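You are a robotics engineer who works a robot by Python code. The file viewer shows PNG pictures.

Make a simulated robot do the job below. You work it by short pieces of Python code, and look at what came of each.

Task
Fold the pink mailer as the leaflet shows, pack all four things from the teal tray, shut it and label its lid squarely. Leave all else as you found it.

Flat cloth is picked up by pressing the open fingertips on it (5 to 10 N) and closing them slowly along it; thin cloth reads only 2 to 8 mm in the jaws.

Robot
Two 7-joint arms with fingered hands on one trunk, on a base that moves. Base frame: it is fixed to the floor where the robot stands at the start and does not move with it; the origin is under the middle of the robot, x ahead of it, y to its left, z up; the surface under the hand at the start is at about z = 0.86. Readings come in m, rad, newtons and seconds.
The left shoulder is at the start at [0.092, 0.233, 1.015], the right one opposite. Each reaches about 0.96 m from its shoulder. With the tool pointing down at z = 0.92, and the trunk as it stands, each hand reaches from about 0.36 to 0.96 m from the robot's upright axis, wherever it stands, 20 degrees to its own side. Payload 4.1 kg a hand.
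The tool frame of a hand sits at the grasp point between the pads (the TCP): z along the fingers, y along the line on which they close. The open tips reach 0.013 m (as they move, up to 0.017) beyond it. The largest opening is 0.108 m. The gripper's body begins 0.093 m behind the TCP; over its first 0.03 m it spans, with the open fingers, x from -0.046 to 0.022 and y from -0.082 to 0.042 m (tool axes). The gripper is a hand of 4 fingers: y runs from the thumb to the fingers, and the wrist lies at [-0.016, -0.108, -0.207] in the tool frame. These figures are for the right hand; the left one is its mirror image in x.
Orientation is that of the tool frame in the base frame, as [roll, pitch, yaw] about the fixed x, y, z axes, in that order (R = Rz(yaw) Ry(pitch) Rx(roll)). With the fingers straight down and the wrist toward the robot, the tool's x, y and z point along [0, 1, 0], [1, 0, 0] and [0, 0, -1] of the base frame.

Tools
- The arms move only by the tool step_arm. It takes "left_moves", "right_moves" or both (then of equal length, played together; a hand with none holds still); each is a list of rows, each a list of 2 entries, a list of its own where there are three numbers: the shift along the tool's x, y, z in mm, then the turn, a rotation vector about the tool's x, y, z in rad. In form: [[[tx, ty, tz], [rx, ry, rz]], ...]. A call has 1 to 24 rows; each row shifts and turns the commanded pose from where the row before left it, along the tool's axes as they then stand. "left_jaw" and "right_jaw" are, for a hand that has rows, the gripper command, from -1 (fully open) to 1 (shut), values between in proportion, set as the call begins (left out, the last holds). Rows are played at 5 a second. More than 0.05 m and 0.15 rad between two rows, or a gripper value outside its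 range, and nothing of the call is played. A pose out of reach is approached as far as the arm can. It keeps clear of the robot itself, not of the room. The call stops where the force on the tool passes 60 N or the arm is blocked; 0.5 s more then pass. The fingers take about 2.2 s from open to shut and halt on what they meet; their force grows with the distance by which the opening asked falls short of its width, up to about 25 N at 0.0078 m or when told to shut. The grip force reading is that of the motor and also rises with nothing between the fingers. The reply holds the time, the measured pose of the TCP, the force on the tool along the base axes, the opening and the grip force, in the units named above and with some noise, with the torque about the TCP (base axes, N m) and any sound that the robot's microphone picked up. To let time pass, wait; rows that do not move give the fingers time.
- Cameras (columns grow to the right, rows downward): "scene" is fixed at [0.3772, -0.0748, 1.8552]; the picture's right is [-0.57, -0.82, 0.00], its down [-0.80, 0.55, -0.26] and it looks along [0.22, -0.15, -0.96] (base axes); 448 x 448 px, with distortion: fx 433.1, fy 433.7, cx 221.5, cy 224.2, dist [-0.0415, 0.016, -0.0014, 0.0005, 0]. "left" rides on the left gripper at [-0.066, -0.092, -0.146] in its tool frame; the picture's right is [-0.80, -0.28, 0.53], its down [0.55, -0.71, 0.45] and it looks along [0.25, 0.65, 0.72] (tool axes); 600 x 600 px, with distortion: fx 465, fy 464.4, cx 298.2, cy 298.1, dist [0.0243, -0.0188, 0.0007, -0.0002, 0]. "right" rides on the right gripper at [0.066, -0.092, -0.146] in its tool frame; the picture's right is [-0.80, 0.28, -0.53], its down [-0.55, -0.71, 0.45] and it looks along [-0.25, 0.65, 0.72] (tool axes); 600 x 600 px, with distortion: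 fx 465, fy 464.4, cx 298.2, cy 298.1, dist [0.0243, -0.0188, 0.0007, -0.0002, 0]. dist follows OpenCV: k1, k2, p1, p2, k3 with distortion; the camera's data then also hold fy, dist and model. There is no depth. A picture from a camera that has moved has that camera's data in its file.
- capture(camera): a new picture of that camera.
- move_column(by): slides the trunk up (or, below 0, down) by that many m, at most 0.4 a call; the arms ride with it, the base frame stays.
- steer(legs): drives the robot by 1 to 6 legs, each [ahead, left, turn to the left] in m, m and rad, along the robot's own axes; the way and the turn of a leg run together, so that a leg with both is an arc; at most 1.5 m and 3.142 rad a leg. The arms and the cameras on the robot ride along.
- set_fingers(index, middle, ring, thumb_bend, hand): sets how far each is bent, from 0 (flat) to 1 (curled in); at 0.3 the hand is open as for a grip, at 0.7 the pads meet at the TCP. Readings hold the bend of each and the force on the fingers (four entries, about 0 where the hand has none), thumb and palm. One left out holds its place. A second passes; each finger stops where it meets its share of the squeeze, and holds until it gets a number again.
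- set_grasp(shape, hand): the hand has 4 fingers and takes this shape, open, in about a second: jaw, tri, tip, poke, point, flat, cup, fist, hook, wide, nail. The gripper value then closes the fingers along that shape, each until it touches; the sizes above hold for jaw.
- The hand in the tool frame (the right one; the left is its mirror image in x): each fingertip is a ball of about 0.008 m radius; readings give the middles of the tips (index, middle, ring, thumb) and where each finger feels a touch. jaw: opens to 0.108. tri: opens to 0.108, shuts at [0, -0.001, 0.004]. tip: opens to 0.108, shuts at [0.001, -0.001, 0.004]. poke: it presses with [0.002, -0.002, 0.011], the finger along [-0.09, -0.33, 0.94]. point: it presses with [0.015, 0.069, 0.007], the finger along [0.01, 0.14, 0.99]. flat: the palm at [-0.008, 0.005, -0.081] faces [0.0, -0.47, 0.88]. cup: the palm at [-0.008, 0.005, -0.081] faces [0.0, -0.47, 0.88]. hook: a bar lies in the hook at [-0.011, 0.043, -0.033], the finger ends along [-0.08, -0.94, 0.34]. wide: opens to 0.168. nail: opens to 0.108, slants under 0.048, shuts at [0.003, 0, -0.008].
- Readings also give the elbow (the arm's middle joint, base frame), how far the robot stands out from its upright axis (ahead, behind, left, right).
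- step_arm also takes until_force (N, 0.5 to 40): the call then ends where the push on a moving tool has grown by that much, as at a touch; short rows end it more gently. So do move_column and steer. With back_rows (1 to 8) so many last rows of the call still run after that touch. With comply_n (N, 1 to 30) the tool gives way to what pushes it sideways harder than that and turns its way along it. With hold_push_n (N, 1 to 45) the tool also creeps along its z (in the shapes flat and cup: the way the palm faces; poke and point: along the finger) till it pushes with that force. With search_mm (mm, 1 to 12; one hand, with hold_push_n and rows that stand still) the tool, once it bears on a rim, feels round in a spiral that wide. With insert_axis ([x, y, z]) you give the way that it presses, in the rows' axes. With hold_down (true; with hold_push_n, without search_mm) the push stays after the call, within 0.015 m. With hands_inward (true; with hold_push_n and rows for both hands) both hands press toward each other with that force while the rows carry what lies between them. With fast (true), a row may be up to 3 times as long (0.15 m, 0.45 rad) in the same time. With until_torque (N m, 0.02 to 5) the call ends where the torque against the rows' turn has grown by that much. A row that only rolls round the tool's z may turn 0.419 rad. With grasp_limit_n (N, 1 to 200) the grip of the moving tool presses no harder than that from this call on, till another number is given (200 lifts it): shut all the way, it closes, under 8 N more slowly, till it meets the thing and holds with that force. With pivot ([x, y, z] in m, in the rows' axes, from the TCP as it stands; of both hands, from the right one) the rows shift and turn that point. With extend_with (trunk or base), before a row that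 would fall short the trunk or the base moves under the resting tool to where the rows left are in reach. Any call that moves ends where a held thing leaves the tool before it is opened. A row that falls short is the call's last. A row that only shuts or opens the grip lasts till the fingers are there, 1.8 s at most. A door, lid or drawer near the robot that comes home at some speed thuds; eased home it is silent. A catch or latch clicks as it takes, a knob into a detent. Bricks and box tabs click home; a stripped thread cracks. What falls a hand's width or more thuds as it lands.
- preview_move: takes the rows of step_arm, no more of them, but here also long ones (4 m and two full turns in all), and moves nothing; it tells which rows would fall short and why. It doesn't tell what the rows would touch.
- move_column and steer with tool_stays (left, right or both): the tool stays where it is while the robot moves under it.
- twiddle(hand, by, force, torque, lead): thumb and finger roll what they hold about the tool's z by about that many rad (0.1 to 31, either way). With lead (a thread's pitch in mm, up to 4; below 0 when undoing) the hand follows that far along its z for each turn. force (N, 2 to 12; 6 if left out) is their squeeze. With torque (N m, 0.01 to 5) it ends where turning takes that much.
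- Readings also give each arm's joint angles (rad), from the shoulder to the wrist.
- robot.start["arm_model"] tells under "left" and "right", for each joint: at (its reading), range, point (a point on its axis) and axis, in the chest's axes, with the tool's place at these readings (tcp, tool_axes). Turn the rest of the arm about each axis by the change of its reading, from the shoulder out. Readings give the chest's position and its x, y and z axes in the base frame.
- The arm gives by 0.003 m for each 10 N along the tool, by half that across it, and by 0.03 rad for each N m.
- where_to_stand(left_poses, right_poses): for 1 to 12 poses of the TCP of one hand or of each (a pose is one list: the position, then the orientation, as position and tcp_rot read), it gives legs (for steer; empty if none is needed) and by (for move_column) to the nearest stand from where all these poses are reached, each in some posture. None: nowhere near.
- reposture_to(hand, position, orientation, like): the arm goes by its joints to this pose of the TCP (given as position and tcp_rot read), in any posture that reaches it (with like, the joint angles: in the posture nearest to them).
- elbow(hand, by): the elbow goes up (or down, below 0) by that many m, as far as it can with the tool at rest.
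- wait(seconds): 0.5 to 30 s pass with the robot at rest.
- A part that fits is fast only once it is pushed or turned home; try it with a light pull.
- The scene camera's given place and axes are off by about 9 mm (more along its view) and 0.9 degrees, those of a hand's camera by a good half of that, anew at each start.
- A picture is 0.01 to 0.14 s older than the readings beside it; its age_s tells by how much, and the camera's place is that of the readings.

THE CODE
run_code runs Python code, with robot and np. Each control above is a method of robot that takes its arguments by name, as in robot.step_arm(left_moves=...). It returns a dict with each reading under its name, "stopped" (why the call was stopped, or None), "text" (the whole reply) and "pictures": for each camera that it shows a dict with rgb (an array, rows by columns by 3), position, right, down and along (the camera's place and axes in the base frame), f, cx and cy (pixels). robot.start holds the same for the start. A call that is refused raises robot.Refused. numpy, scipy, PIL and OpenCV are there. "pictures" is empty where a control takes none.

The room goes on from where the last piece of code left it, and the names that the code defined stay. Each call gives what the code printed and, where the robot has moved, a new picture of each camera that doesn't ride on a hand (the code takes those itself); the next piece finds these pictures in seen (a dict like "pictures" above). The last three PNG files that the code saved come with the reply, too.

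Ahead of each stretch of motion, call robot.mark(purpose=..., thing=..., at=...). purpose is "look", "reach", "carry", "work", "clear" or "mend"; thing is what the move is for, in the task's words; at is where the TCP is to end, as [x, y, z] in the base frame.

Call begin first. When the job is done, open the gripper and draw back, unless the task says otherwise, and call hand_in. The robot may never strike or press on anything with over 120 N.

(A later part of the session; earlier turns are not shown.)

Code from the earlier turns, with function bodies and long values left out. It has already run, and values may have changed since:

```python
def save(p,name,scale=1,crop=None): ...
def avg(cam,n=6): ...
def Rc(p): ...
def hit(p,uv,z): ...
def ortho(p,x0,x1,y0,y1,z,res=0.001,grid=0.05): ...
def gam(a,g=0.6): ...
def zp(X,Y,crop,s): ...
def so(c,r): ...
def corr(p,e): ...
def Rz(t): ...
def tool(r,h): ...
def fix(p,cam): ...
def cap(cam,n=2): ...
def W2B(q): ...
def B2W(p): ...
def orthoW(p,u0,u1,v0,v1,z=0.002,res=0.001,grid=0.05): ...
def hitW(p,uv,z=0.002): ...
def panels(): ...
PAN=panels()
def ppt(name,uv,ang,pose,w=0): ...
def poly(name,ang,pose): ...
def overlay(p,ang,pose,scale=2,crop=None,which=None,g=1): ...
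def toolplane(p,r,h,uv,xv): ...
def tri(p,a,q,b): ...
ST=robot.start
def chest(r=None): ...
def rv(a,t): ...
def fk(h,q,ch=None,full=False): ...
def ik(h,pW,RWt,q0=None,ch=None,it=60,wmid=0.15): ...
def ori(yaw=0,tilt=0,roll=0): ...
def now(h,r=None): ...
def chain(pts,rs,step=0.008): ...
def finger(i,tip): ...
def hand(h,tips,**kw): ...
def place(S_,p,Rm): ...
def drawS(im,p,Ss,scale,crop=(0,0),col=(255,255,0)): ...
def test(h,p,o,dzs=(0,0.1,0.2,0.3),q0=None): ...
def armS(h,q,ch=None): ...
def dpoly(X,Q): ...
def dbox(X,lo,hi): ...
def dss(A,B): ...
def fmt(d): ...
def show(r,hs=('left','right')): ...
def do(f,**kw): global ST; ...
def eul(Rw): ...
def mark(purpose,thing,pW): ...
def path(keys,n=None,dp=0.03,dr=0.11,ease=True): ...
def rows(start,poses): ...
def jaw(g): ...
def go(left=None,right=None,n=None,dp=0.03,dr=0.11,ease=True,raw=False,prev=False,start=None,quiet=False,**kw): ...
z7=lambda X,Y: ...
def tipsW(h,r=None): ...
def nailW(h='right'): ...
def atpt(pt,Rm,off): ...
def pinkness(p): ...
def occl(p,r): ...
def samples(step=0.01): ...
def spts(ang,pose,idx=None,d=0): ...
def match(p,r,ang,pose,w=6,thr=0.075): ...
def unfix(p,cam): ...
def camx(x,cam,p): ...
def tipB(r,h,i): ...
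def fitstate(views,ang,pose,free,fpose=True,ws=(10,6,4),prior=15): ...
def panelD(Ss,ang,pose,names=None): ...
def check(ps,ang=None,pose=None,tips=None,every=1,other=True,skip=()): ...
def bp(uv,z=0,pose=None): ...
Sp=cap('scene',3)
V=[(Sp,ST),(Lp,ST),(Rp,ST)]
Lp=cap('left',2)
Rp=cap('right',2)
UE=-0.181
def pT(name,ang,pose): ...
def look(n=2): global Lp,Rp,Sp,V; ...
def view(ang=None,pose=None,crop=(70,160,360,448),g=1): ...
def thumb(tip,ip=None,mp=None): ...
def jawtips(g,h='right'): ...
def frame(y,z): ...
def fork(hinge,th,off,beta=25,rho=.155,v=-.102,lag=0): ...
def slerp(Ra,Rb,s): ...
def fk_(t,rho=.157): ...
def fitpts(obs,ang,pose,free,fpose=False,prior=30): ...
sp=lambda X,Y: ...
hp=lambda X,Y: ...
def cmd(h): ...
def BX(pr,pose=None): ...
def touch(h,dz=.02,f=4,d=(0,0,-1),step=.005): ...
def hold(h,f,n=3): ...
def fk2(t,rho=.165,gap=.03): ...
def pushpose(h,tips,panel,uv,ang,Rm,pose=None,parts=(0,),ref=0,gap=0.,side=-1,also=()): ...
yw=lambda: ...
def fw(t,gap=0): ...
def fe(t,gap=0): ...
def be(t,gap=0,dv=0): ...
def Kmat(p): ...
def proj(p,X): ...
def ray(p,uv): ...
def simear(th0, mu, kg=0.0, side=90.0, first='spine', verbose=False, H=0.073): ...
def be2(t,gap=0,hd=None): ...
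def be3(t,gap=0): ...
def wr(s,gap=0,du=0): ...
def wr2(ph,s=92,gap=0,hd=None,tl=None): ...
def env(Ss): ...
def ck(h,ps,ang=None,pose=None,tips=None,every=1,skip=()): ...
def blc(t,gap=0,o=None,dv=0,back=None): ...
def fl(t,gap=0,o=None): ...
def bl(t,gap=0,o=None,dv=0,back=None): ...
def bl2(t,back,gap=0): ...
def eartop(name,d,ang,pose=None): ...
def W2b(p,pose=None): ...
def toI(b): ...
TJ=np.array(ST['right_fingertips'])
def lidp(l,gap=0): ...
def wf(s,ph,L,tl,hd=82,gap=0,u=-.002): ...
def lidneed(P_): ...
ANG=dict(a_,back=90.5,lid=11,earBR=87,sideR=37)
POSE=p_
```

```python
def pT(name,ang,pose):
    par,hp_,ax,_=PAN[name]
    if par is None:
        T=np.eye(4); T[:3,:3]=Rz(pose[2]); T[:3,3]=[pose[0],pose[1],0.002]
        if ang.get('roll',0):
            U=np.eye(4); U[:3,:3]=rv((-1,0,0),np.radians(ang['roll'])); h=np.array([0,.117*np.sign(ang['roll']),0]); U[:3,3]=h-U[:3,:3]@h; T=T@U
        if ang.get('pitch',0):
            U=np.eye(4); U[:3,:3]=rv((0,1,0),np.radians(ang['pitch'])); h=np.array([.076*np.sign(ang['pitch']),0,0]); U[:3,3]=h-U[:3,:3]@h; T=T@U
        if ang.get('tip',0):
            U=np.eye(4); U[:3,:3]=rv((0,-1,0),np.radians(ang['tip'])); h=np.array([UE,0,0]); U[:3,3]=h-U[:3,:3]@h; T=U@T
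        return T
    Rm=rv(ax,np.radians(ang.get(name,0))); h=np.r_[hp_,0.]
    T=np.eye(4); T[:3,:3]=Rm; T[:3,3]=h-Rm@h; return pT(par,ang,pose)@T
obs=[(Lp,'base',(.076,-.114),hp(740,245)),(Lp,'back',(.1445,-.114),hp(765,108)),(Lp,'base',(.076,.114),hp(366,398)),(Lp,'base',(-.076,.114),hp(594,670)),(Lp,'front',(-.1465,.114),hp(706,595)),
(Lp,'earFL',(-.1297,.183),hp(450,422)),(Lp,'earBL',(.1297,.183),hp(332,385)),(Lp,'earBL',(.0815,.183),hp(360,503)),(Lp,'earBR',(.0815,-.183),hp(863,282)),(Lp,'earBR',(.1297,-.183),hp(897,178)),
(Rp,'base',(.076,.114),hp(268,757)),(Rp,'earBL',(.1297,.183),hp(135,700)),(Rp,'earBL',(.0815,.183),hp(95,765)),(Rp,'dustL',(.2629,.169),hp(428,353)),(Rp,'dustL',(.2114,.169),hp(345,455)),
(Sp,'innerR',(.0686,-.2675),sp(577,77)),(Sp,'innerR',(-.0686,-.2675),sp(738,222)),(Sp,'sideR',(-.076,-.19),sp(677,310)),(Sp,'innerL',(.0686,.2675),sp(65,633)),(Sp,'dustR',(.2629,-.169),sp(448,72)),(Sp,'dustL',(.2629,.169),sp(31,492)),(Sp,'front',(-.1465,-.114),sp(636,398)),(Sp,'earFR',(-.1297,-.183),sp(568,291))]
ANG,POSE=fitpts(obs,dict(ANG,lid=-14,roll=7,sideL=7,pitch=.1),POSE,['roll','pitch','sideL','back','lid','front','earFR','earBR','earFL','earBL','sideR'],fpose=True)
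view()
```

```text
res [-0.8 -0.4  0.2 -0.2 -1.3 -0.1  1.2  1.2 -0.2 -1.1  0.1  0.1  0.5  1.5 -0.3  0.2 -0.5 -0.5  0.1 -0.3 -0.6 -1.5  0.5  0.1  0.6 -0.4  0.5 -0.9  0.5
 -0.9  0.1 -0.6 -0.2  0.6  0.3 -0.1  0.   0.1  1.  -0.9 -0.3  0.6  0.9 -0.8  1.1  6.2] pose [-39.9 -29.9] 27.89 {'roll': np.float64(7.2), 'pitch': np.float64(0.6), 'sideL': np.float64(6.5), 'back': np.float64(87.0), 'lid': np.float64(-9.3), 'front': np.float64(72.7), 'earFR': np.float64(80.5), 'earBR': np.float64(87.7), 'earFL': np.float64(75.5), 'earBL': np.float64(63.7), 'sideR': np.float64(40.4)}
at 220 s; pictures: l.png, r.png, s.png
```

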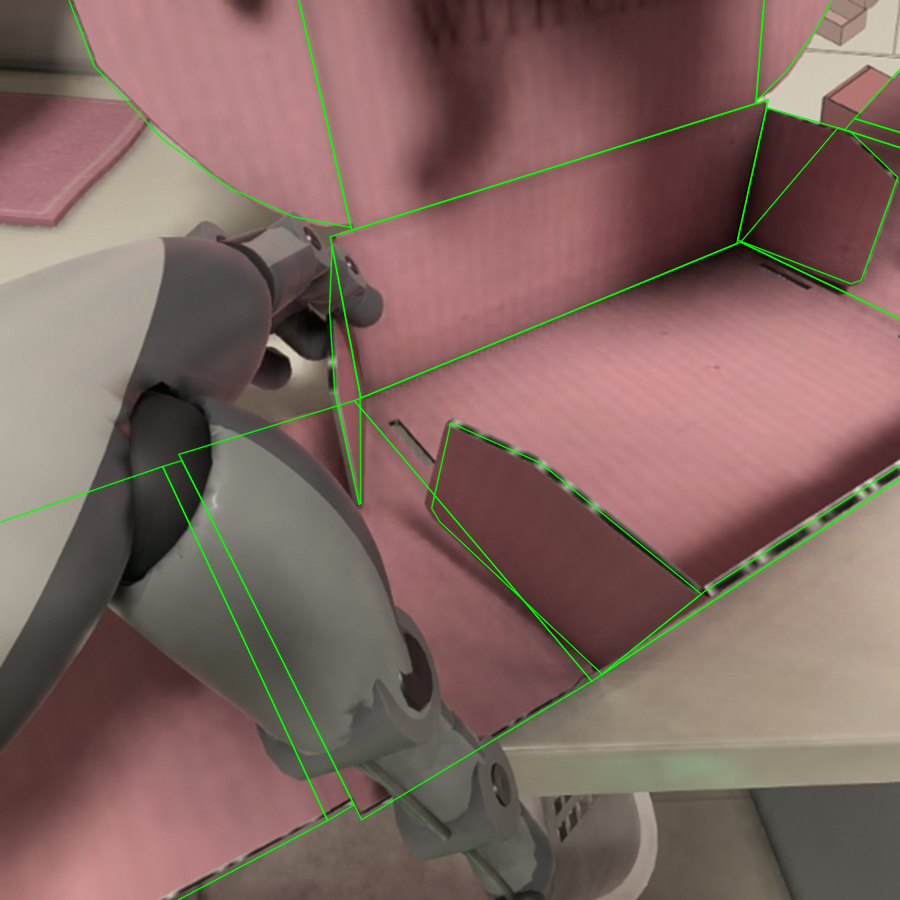

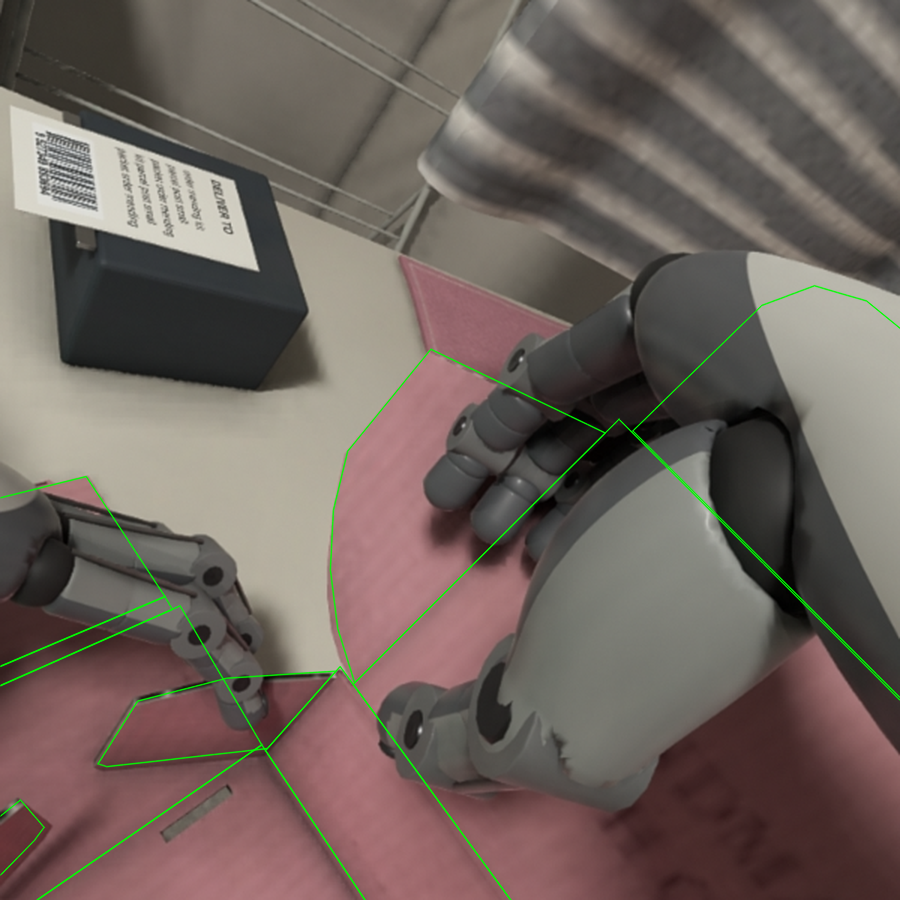

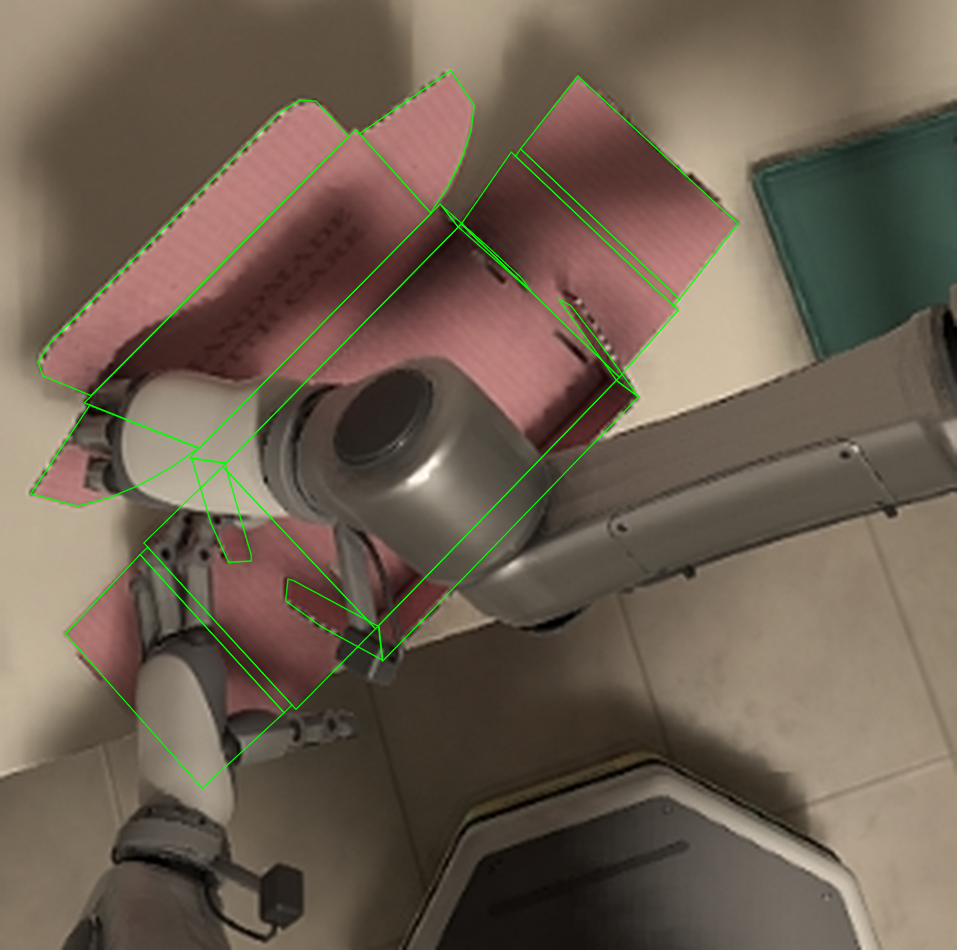

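```python
TL=tipsW('left'); print((TL*1e3).round(1)); print([ (W2b(t)*1e3).round(1) for t in TL])
piv=eartop('earBL',.028,ANG); print('pivot',piv*1e3,W2b(piv)*1e3)
def turned(yaw,ang=None):
    "box turned about the held ear (ear keeps its direction)"
    A=dict(ANG if ang is None else ang,roll=0,pitch=0,sideL=0,back=90,lid=-5,earBL=ANG['earBL']+np.degrees(POSE[2])-yaw)
    q=eartop('earBL',.028,A,[0,0,np.radians(yaw)]); return A,[piv[0]-q[0],piv[1]-q[1],np.radians(yaw)]
Hs,tg=hand('left',ST['left_fingertips']); HL=place(Hs,*now('left'))
for y in (28,20,15,10,5,0,-3,-8):
    A,P=turned(y); print(y,(np.array(P[:2])*1e3).round(),[ (nm,min(d,key=d.get),round(min(d.values())*1e3)) for t_,nm in enumerate(['idx','mid','rng','thb','body']) for d in [panelD(HL[tg==t_],A,P,[n for n in PAN if n!='earBL'])]])
print(ST['left_finger bends'] if 'left_finger bends' in ST else [k for k in ST if 'left' in k])
```

```text
[[ -61.8  106.9   68.1]
 [ -63.2  122.4   55.3]
 [ -67.2  137.3   46. ]
 [-212.7   72.7   25.1]]
[array([ 44.7, 131.1,  68.1]), array([ 50.6, 145.4,  55.3]), array([ 54.1, 160.5,  46. ]), array([-104.8,  171.4,   25.1])]
pivot [-54.3251 115.2403  69.1031] [ 55.1593 134.9815  69.1031]
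28 [-40. -20.] [('idx', 'back', 29), ('mid', 'back', 29), ('rng', 'sideL', 36), ('thb', 'sideL', 32), ('body', 'earFL', 55)]
20 [-59. -17.] [('idx', 'back', 29), ('mid', 'back', 29), ('rng', 'sideL', 36), ('thb', 'front', 29), ('body', 'earFL', 43)]
15 [-70. -14.] [('idx', 'earFL', 26), ('mid', 'back', 29), ('rng', 'sideL', 36), ('thb', 'front', 18), ('body', 'earFL', 37)]
10 [-81.  -9.] [('idx', 'earFL', 22), ('mid', 'earFL', 25), ('rng', 'earFL', 34), ('thb', 'earFL', 7), ('body', 'earFL', 30)]
5 [-92.  -4.] [('idx', 'earFL', 20), ('mid', 'earFL', 18), ('rng', 'earFL', 25), ('thb', 'front', -3), ('body', 'earFL', 24)]
0 [-102.    2.] [('idx', 'earFL', 19), ('mid', 'earFL', 12), ('rng', 'earFL', 16), ('thb', 'front', -6), ('body', 'earFL', 19)]
-3 [-108.    6.] [('idx', 'earFL', 20), ('mid', 'earFL', 9), ('rng', 'earFL', 10), ('thb', 'front', -7), ('body', 'earFL', 15)]
-8 [-117.   14.] [('idx', 'earFL', 23), ('mid', 'earFL', 6), ('rng', 'earFL', 1), ('thb', 'front', -9), ('body', 'earFL', 6)]
['left_position', 'left_tcp_rot', 'left_force', 'left_still pressing with', 'left_ft_torque', 'left_finger_gap', 'left_grasp_force', 'left_shape', 'left_bend', 'left_finger forces', 'left_fingertips', 'left_touch', 'left_joint angles', 'left_elbow', 'trunk travel left (down, up)']
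at 220 s; pictures: none, as the robot has not moved
```

```python
def slide(h,tips,p0,Rm,d,ang,pose,names,parts=(0,1,2,3,4),gap=0,far=.08):
    "move the hand from p0-d*far along d till it touches the panels"
    Hs,tg=hand(h,tips); Hs=Hs[np.isin(tg,parts)]; d=np.array(d,float); d/=np.linalg.norm(d)
    for s in np.arange(-far,far,.0005):
        p=p0+d*s
        if min(panelD(place(Hs,p,Rm),ang,pose,names).values())<=.001+gap: return p,Rm
    return None
def hookp(A,P,tl,hd=62,gap=0,v=-.218,z=.058):
    Rm=ori(hd,tl,0); T=pT('base',A,P); c=(T@np.r_[.08,v,z,1])[:3]
    return slide('right',TJ,c-Rm@TJ[0],Rm,-T[:3,0],A,P,['innerR'],gap=gap,far=.05)
A0,P0=turned(27.9); P0=[POSE[0],POSE[1]+.004,POSE[2]]
hk=hookp(A0,P0,20,gap=.015); print(hk[0]*1e3)
p0,R0=now('right'); ur=Rz(POSE[2])[:,0]
keys=[(p0-ur*.03+[0,-.012,0.0],R0),(np.array([-.07,-.04,.19]),ori(62,12)),(np.array([.03,-.16,.195]),ori(62,16))]
ps=path([(p0,R0)]+keys,None)
ck('right',ps,dict(ANG,lid=0),every=1)
ps2=path([keys[-1],(hk[0]+[0,0,.09],hk[1]),hk],None); ck('right',ps2,A0,P0)
```

```text
[ 141.5476 -204.509    52.0962]
0 [-67  89 178] e0 m0.60  [mid:dustL 3] [mid:lid 3] [rng:lid -4] [rng:tuck -3] LR 73
1 [-78  75 178] e0 m0.54  LR 70
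2 [-78  56 179] e0 m0.50  LR 77
3 [-77  30 182] e0 m0.47  LR 92
4 [-75   1 186] e0 m0.43  LR 114
5 [-72 -29 189] e0 m0.40  LR 139
6 [-66 -55 191] e0 m0.39  LR 162
7 [-55 -79 192] e0 m0.41  LR 184
8 [ -39 -102  193] e0 m0.44  LR 205
9 [ -20 -121  194] e0 m0.49  LR 224
10 [  -1 -137  195] e0 m0.52  LR 242
11 [  16 -150  195] e0 m0.42  LR 258
12 [  30 -160  195] e0 m0.34  LR 271
0 [  52 -169  193] e0 m0.32  LR 286
1 [  79 -180  188] e0 m0.28  LR 305
2 [ 108 -191  178] e0 m0.27  LR 324
3 [ 131 -200  163] e0 m0.28  LR 339
4 [ 141 -204  145] e0 m0.31  LR 344
5 [ 142 -205  124] e0 m0.35  LR 340
6 [ 142 -205   98] e0 m0.39  LR 335
7 [ 142 -205   72] e0 m0.42  LR 332
8 [ 142 -205   52] e0 m0.45 table 30 LR 331
at 220 s; pictures: none, as the robot has not moved
```

```python
mark('mend','pink mailer (turn it back by its right wing)',hk[0])
r=go(right=ps,raw=True); show(r,('left',))
look(2); view(dict(A0,lid=0),P0)
```

```text
t 223.3 stopped: None
right W [  30.1 -157.5  194.7] y [0.449 0.849 0.279] z [ 0.133  0.245 -0.96 ] F [ 0.9 -0.  -0.3] gap 0.0502 ff [0.0, 0.0, 0.0, 0.0, 0.1, 0.0] q [ 1.78  1.05 -2.16  1.83  0.78  0.15  0.92]
  > right joints allow a turn about the tool's z of: [2.793, -6.283]
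t 223.3 stopped: None
left W [-148.9   80.5   34.7] y [0.971 0.217 0.102] z [ 0.216 -0.608 -0.764] F [-0.4  0.3  6. ] gap 0.1446 ff [5.0, 3.4, 0.0, 0.0, 0.0, 0.1] q [ 0.01  0.65 -0.66  2.31  0.03 -0.97  1.44]
  > right joints allow a turn about the tool's z of: [2.793, -6.283]
at 223 s; pictures: scene, l.png, r.png, s.png
```

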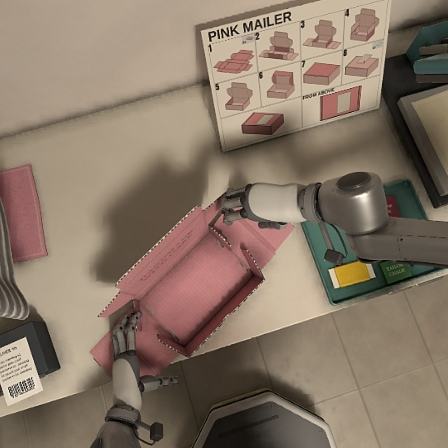

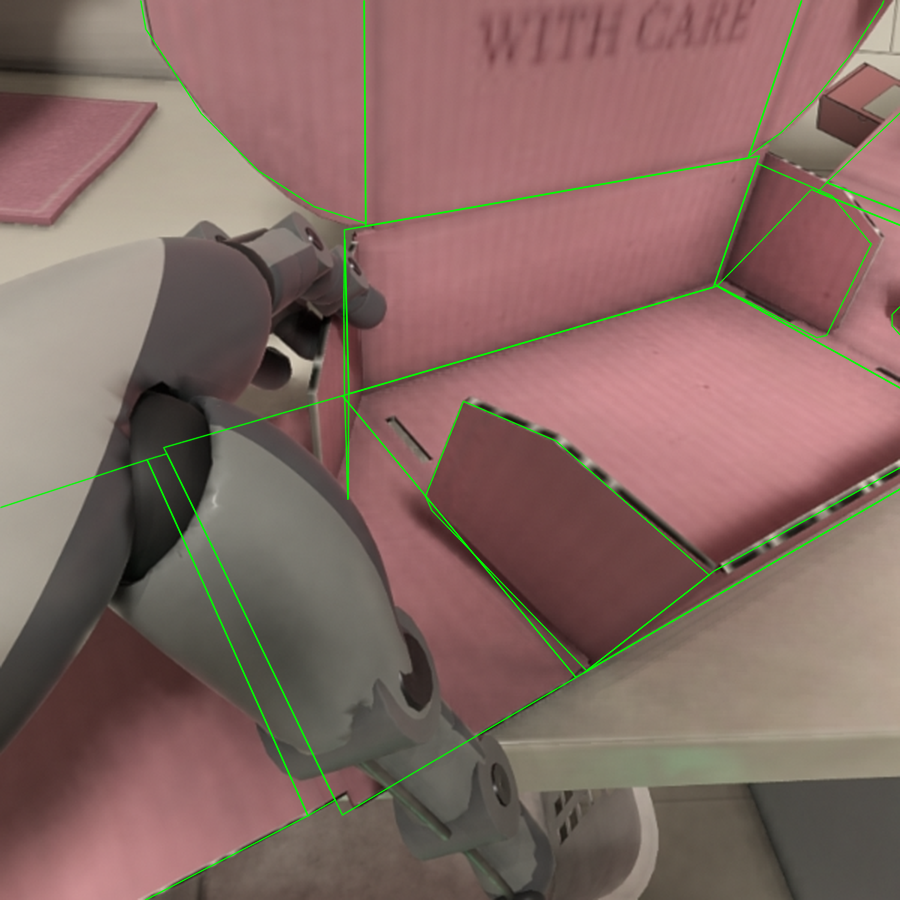

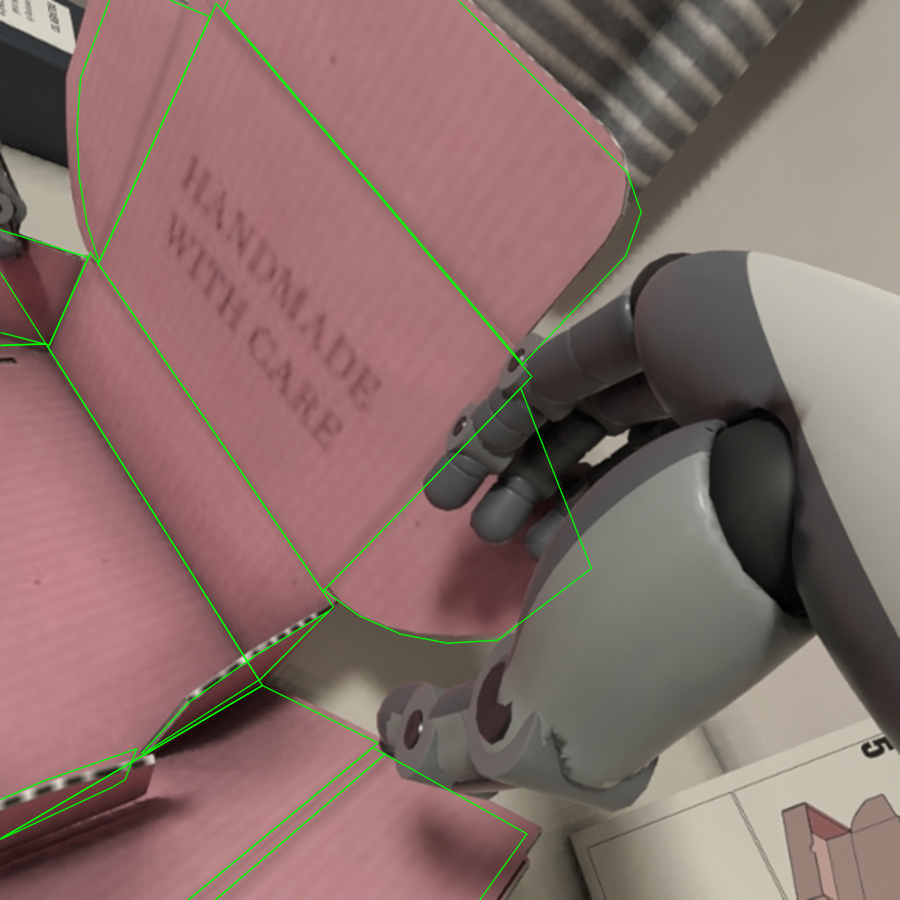

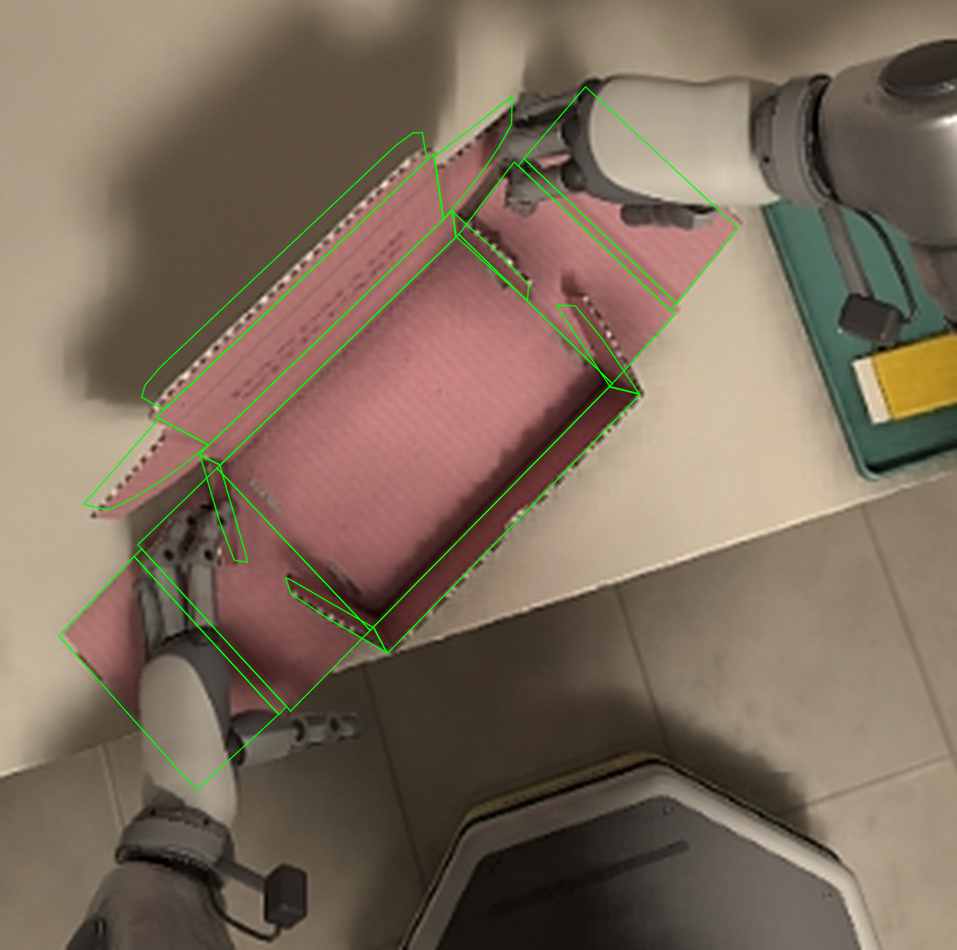

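```python
ANG,POSE=fitstate(V,dict(A0,lid=3,earBL=52,earFR=76),[P0[0],P0[1]-.002,P0[2]],['back','lid','front','earFR','earBR','earFL','earBL','sideR'],ws=(6,4,3),prior=5)
view(); TL=tipsW('left'); print([ (W2b(t)*1e3).round(1) for t in TL], ST['left_bend'], ST['left_touch'])
```

```text
n [113, 68, 37] pose [-39.1 -25. ] 28.38 {'back': '92.9±0.5', 'lid': '-0.1±0.6', 'front': '72.9±0.4', 'earFR': '75.0±0.8', 'earBR': '87.0±1.0', 'earFL': '80.4±2.0', 'earBL': '54.4±0.8', 'sideR': '37.9±1.1'}
[array([ 40.1, 125. ,  66.4]), array([ 48.9, 140.3,  54.1]), array([ 51.6, 155.2,  43.9]), array([-107.1,  167.7,   22.6])] [0.11, 0.12, 0.1, 0.27] [[-0.0052, 0.0926, -0.0275], [0.0063, 0.094, -0.0163], None, None]
at 223 s; pictures: l.png, r.png, s.png
```

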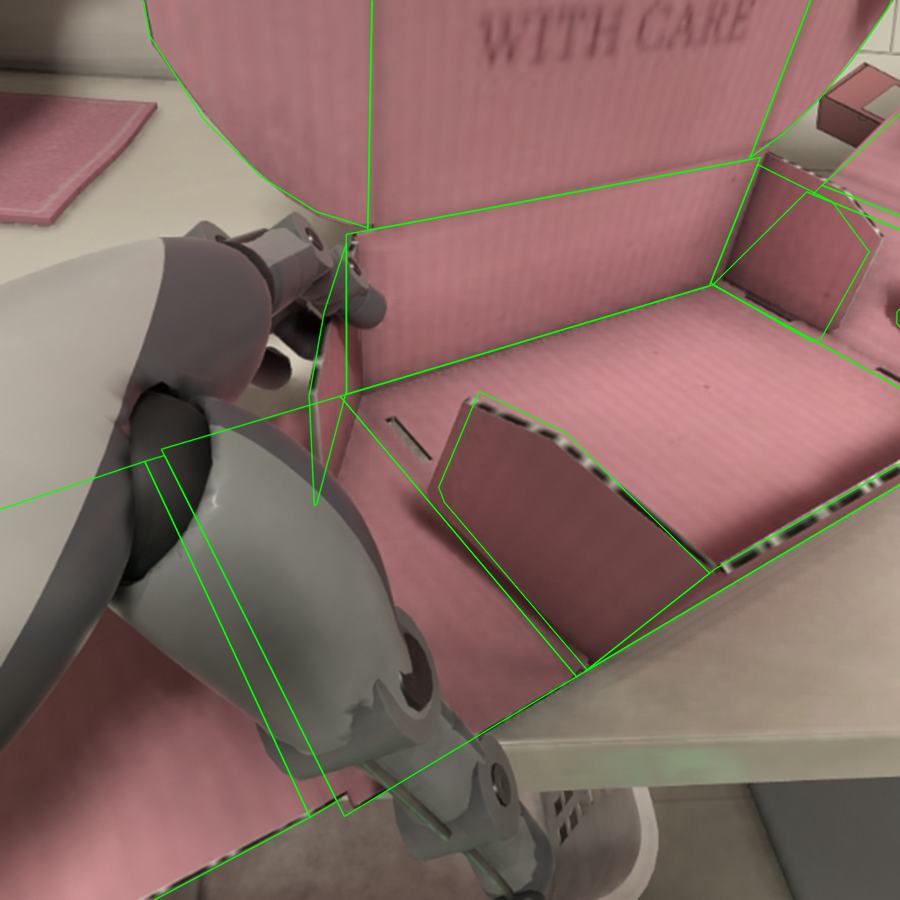

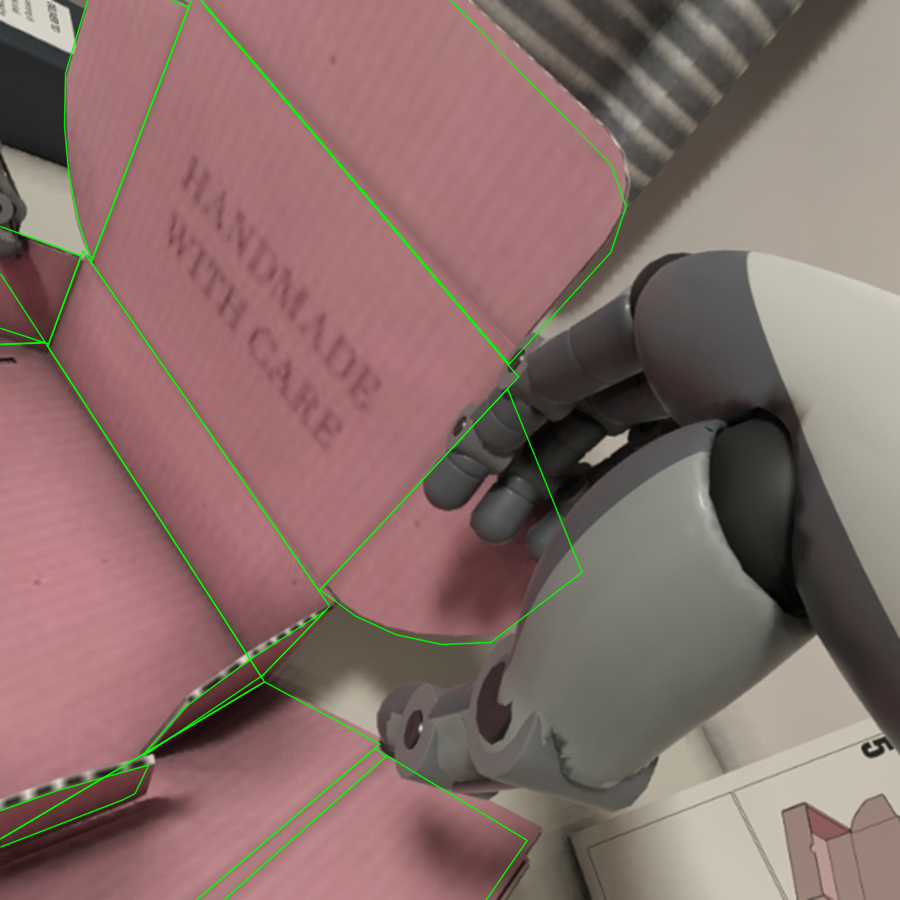

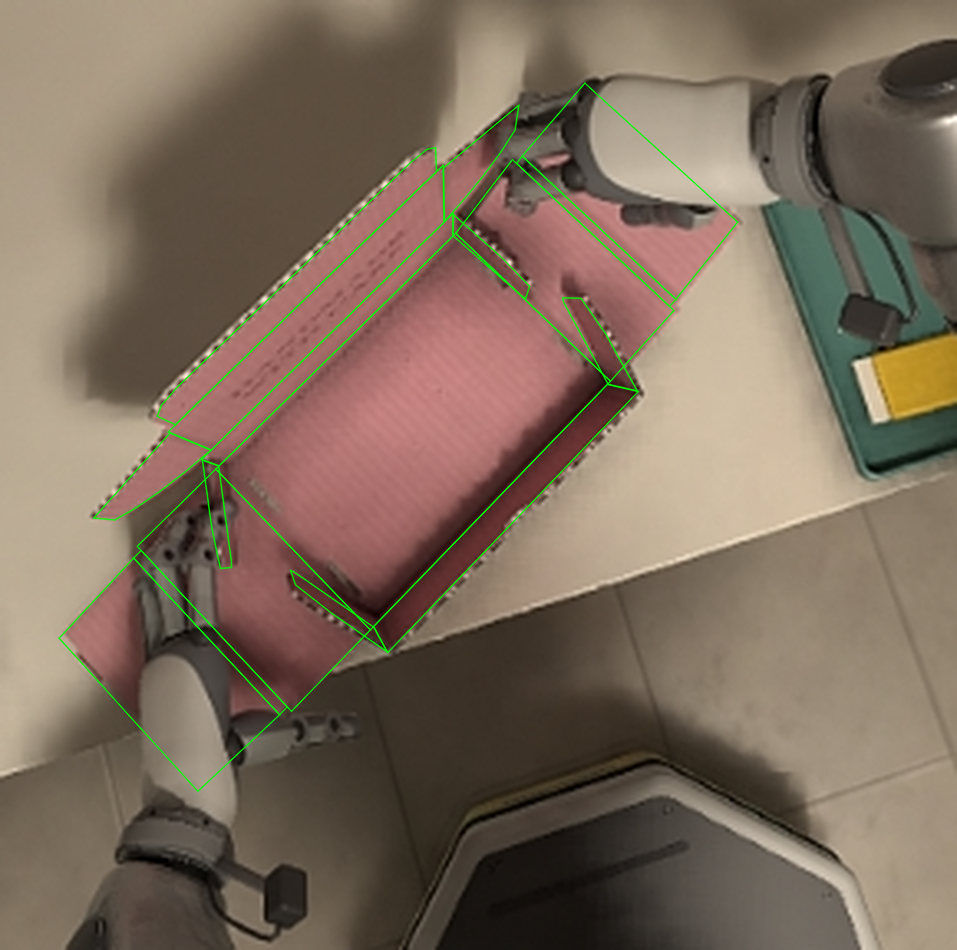

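```python
ANG['earBL']=53; ANG['earFL']=77
mark('mend','pink mailer (turn it back by its right wing)',now('left')[0])
r=do(robot.set_fingers,hand='left',thumb_bend=0.12); show(r,('left',)); print(r['left_bend'],r['left_fingertips'],r.get('left_still pressing with'))
piv=eartop('earBL',.028,ANG); print(piv*1e3)
def turned(yaw,ang=None):
    A=dict(ANG if ang is None else ang,earBL=ANG['earBL']+np.degrees(POSE[2])-yaw)
    q=eartop('earBL',.028,A,[0,0,np.radians(yaw)]); return A,[piv[0]-q[0],piv[1]-q[1],np.radians(yaw)]
Hs,tg=hand('left',ST['left_fingertips']); HL=place(Hs,*now('left'))
for y in (28,15,10,5,0,-3,-8):
    A,P=turned(y); print(y,(np.array(P[:2])*1e3).round(),[ (nm,min(d,key=d.get),round(min(d.values())*1e3)) for t_,nm in enumerate(['idx','mid','rng','thb','body']) for d in [panelD(HL[tg==t_],A,P,[n for n in PAN if n!='earBL'])]])
hk=hookp(ANG,POSE,20,gap=.012); print(hk[0]*1e3)
ps2=path([now('right'),(hk[0]+[-.004,-.004,.085],hk[1]),hk],None); ck('right',ps2,ANG,POSE)
ys=np.linspace(28.4,-2,12); AP=[turned(y) for y in ys]
ps3=[hookp(A,P,tl) for (A,P),tl in zip(AP,np.linspace(20,34,12))]
ck('right',ps3,[a for a,_ in AP],np.array([p for _,p in AP]))
```

```text
t 224.2 stopped: None
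left W [-148.8   80.6   34.8] y [0.971 0.217 0.102] z [ 0.216 -0.608 -0.764] F [-0.5 -0.1  4.8] gap 0.1547 ff [5.0, 3.7, 0.0, 0.1, 0.0, 0.0] q [ 0.01  0.65 -0.66  2.31  0.03 -0.97  1.44]
[0.11, 0.12, 0.1, 0.2] [[-0.0112, 0.0915, -0.02], [0.0098, 0.0935, -0.021], [0.028, 0.092, -0.0232], [0.0096, -0.0762, -0.0036]] None
[-57.1045 113.9868  68.175 ]
28 [-40. -25.] [('idx', 'back', 26), ('mid', 'dustL', 29), ('rng', 'sideL', 34), ('thb', 'sideL', 37), ('body', 'earFL', 58)]
15 [-70. -19.] [('idx', 'back', 26), ('mid', 'back', 29), ('rng', 'sideL', 34), ('thb', 'earFL', 29), ('body', 'earFL', 39)]
10 [-81. -15.] [('idx', 'earFL', 23), ('mid', 'back', 29), ('rng', 'sideL', 34), ('thb', 'front', 17), ('body', 'earFL', 33)]
5 [-92. -10.] [('idx', 'earFL', 19), ('mid', 'earFL', 22), ('rng', 'earFL', 31), ('thb', 'front', 5), ('body', 'earFL', 26)]
0 [-102.   -4.] [('idx', 'earFL', 17), ('mid', 'earFL', 15), ('rng', 'earFL', 22), ('thb', 'front', -2), ('body', 'earFL', 20)]
-3 [-108.   -0.] [('idx', 'earFL', 17), ('mid', 'earFL', 11), ('rng', 'earFL', 17), ('thb', 'front', -2), ('body', 'earFL', 17)]
-8 [-117.    7.] [('idx', 'earFL', 18), ('mid', 'earFL', 5), ('rng', 'earFL', 8), ('thb', 'front', -3), ('body', 'earFL', 10)]
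[ 134.8231 -206.7847   52.0962]
0 [  49 -168  192] e0 m0.35  LR 283
1 [  73 -181  185] e0 m0.32  [idx:dustR 12] [mid:dustR 8] LR 301
2 [  98 -195  175] e0 m0.31  [idx:dustR 11] LR 320
3 [ 119 -205  159] e0 m0.32  LR 335
4 [ 130 -211  141] e0 m0.34  LR 340
5 [ 133 -211  120] e0 m0.38  LR 338
6 [ 134 -210   95] e0 m0.42  LR 334
7 [ 135 -209   71] e0 m0.45  [idx:innerR 10] LR 330
8 [ 135 -207   52] e0 m0.48 table 30 LR 327
0 [ 124 -213   52] e0 m0.37 table 30 [idx:innerR 1] LR 325
1 [ 110 -220   51] e0 m0.44 table 29 [idx:innerR 1] LR 324
2 [  96 -226   51] e0 m0.50 table 28 [idx:innerR 1] LR 322
3 [  82 -232   50] e0 m0.56 table 26 tray 38 [idx:innerR 1] LR 321
4 [  67 -237   49] e0 m0.62 table 25 tray 33 [idx:innerR 1] LR 320
5 [  52 -241   49] e0 m0.68 table 24 tray 29 [idx:innerR 1] LR 318
6 [  37 -245   48] e0 m0.74 table 22 tray 25 [idx:innerR 1] LR 317
7 [  22 -248   47] e0 m0.79 table 21 tray 22 [idx:innerR 1] LR 316
8 [   7 -250   47] e0 m0.85 table 20 tray 19 [idx:innerR 1] LR 315
9 [  -8 -251   46] e0 m0.80 table 18 tray 17 [idx:innerR 1] LR 314
10 [ -23 -252   45] e0 m0.75 table 17 tray 16 [idx:innerR 1] LR 312
11 [ -39 -252   45] e0 m0.71 table 16 tray 15 [idx:innerR 1] LR 311
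at 224 s; pictures: scene
```

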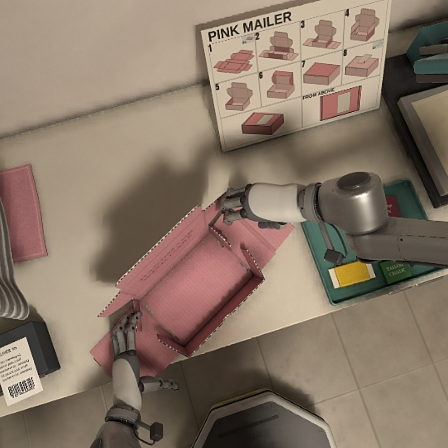

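```python
def holdv(h,f,n=3):
    ax=now(h)[1].T@[0,0,-1.]
    return do(robot.step_arm,**{h+'_moves':[[[0,0,0],[0,0,0]]]*n},hold_push_n=f,hold_down=True,insert_axis=[float(a) for a in ax])
r=holdv('left',6); show(r,('left',)); print(r['left_bend'],r['left_fingertips'])
ps2=path([now('right'),(np.array([.085,-.196,.178]),ori(62,18)),(hk[0]+[-.003,-.006,.06],hk[1]),hk],None); ck('right',ps2,ANG,POSE)
r=go(right=ps2,raw=True); 
look(2); view()
Hs,tg=hand('left',ST['left_fingertips']); HL=place(Hs,*now('left')); print(ST['left_bend'])
for y in (10,5,0,-3,-8):
    A,P=turned(y); print(y,(np.array(P[:2])*1e3).round(),[ (nm,min(d,key=d.get),round(min(d.values())*1e3)) for t_,nm in enumerate(['idx','mid','rng','thb','body']) for d in [panelD(HL[tg==t_],A,P,[n for n in PAN if n!='earBL'])]])
```

```text
t 225.2 stopped: None
left W [-150.5   79.4   34.1] y [0.971 0.216 0.104] z [ 0.217 -0.608 -0.764] F [-1.5  0.1  5.8] gap 0.1555 ff [5.3, 3.4, 0.0, 0.0, 0.0, 0.0] q [ 0.01  0.65 -0.66  2.3   0.03 -0.96  1.44]
  > left joints allow a turn about the tool's z of: [5.76, -1.047]
[0.11, 0.12, 0.1, 0.2] [[-0.011, 0.0935, -0.0199], [0.0111, 0.0944, -0.0198], [0.028, 0.092, -0.0232], [0.0096, -0.0762, -0.0036]]
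0 [  44 -169  194] e0 m0.35  LR 281
1 [  62 -182  189] e0 m0.32  LR 297
2 [  81 -194  180] e0 m0.31  LR 312
3 [ 101 -203  166] e0 m0.32  LR 324
4 [ 121 -210  141] e0 m0.34  LR 334
5 [ 132 -213  114] e0 m0.38  LR 337
6 [ 134 -212   90] e0 m0.41  [idx:innerR 12] LR 334
7 [ 135 -210   69] e0 m0.44  [idx:innerR 10] LR 330
8 [ 135 -207   52] e0 m0.47 table 30 LR 326
t 227.6 stopped: None
right W [ 132.9 -208.2   53.4] y [0.446 0.827 0.342] z [ 0.157  0.303 -0.94 ] F [-0.1 -0.7  1. ] gap 0.0502 ff [0.0, 0.1, 0.1, 0.0, 0.0, 0.1] q [ 1.44  0.78 -2.17  1.16  0.74  0.55  0.93]
  > right joints allow a turn about the tool's z of: [3.142, -0.524]
[0.11, 0.12, 0.1, 0.2]
10 [-81. -15.] [('idx', 'earFL', 21), ('mid', 'earFL', 29), ('rng', 'sideL', 33), ('thb', 'front', 17), ('body', 'earFL', 32)]
5 [-92. -10.] [('idx', 'earFL', 17), ('mid', 'earFL', 21), ('rng', 'earFL', 30), ('thb', 'front', 6), ('body', 'earFL', 25)]
0 [-102.   -4.] [('idx', 'earFL', 16), ('mid', 'earFL', 13), ('rng', 'earFL', 21), ('thb', 'front', -1), ('body', 'earFL', 19)]
-3 [-108.   -0.] [('idx', 'earFL', 16), ('mid', 'earFL', 10), ('rng', 'earFL', 16), ('thb', 'front', -1), ('body', 'earFL', 16)]
-8 [-117.    7.] [('idx', 'earFL', 18), ('mid', 'earFL', 4), ('rng', 'earFL', 7), ('thb', 'front', -2), ('body', 'earFL', 9)]
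at 228 s; pictures: scene, l.png, r.png, s.png
```

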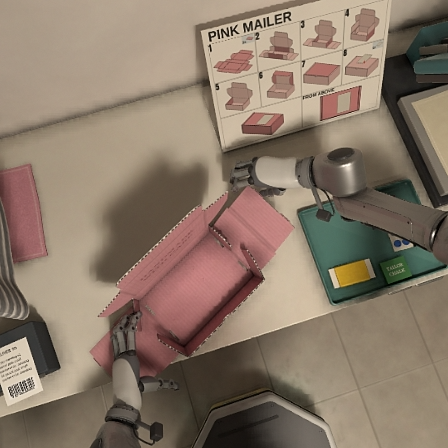

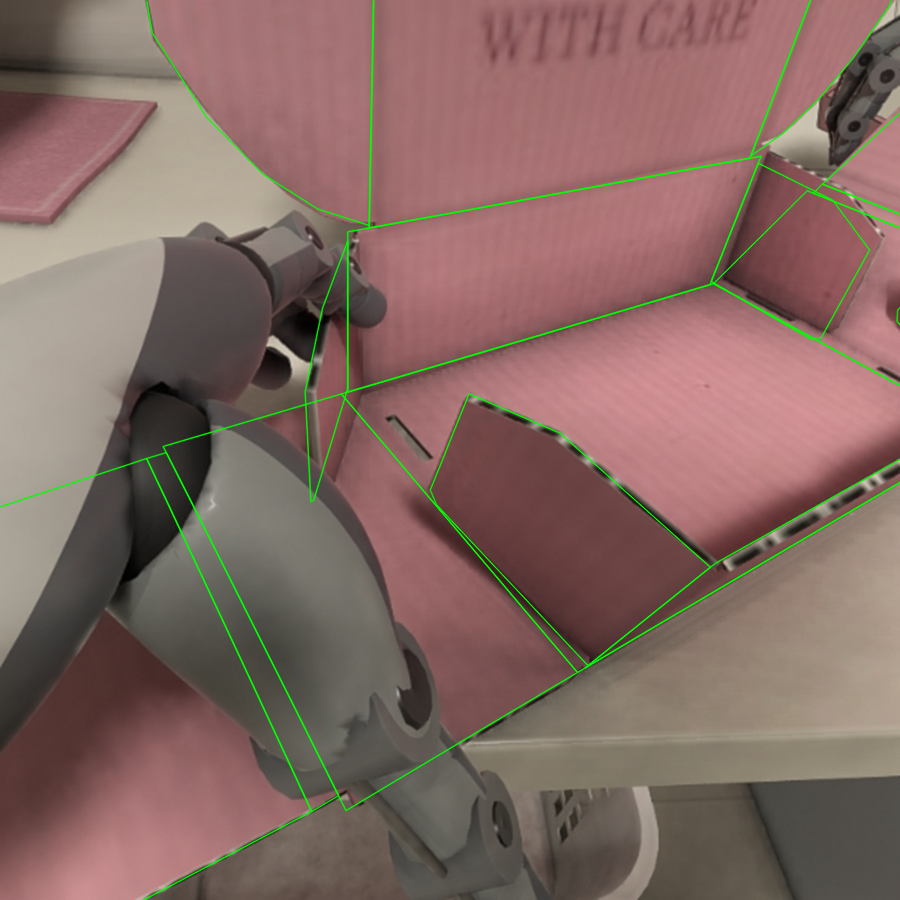

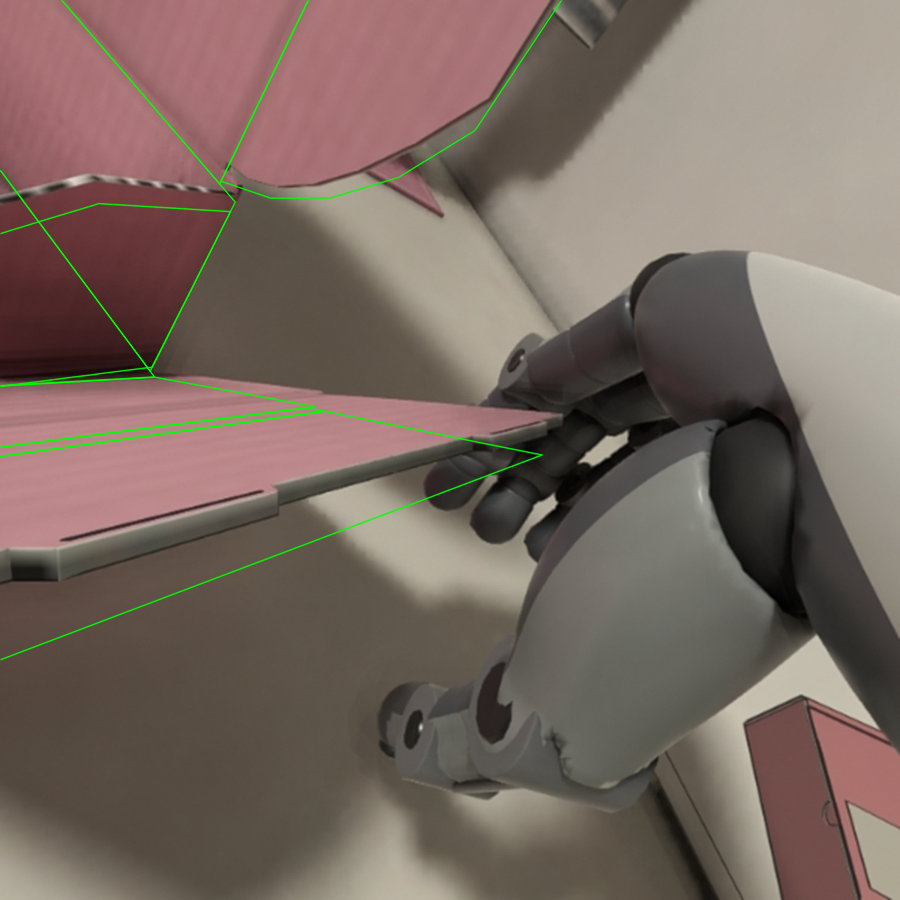

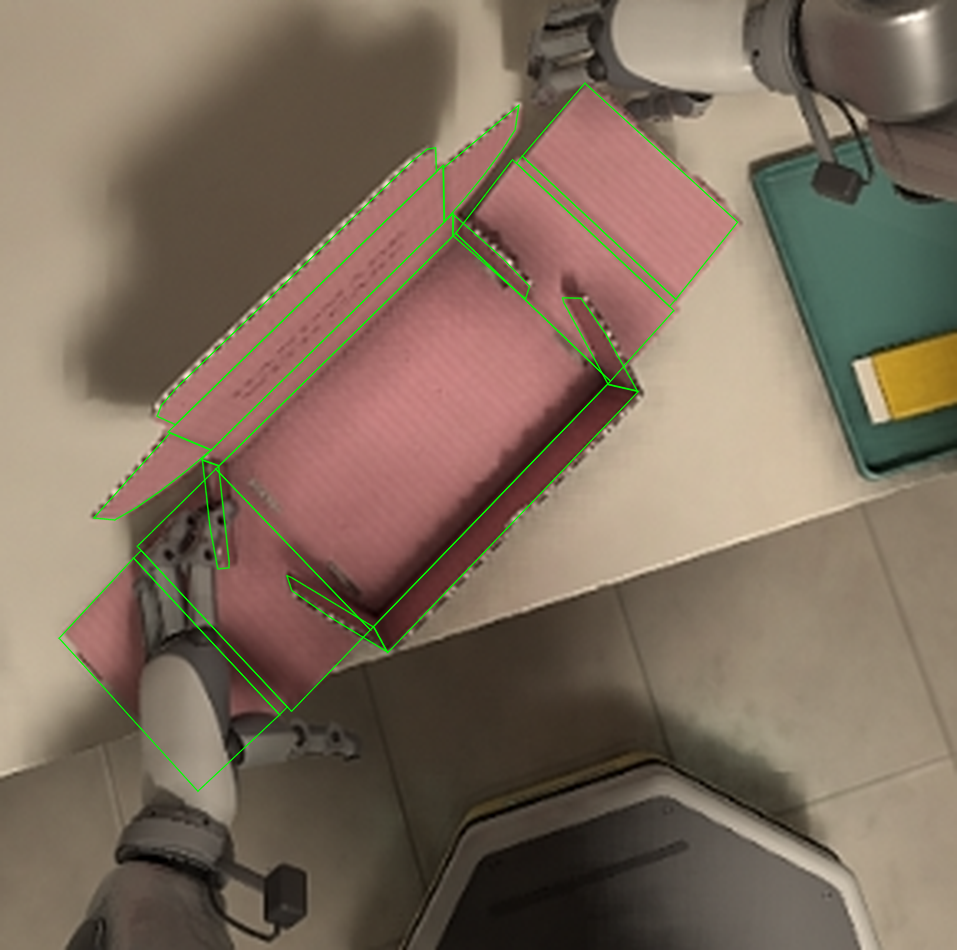

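```python
ANG['sideR']=40.5
ys=np.linspace(28.4,6,9); AP=[turned(y) for y in ys]
ps3=[hookp(A,P,tl) for (A,P),tl in zip(AP,np.linspace(20,30,9))]
r=go(right=ps3,raw=True); show(r,('left',))
look(2); view(*AP[-1])
```

```text
t 229.9 stopped: None
right W [  10.5 -251.    44.3] y [0.404 0.764 0.503] z [ 0.232  0.446 -0.865] F [-0.3  0.5 -0.5] gap 0.0502 ff [0.0, 0.0, 0.0, 0.0, 0.0, 0.0] q [ 1.12  1.14 -1.79  1.68  0.79  0.39  0.48]
  > right joints allow a turn about the tool's z of: [0.175, -4.712]
t 229.9 stopped: None
left W [-149.9   81.1   32.4] y [0.971 0.216 0.102] z [ 0.216 -0.608 -0.764] F [-2.3  0.2  5.5] gap 0.1549 ff [5.6, 3.7, 0.1, 0.1, 0.0, 0.0] q [ 0.01  0.65 -0.66  2.3   0.04 -0.96  1.44]
  > right joints allow a turn about the tool's z of: [0.175, -4.712]
at 230 s; pictures: scene, l.png, r.png, s.png
```

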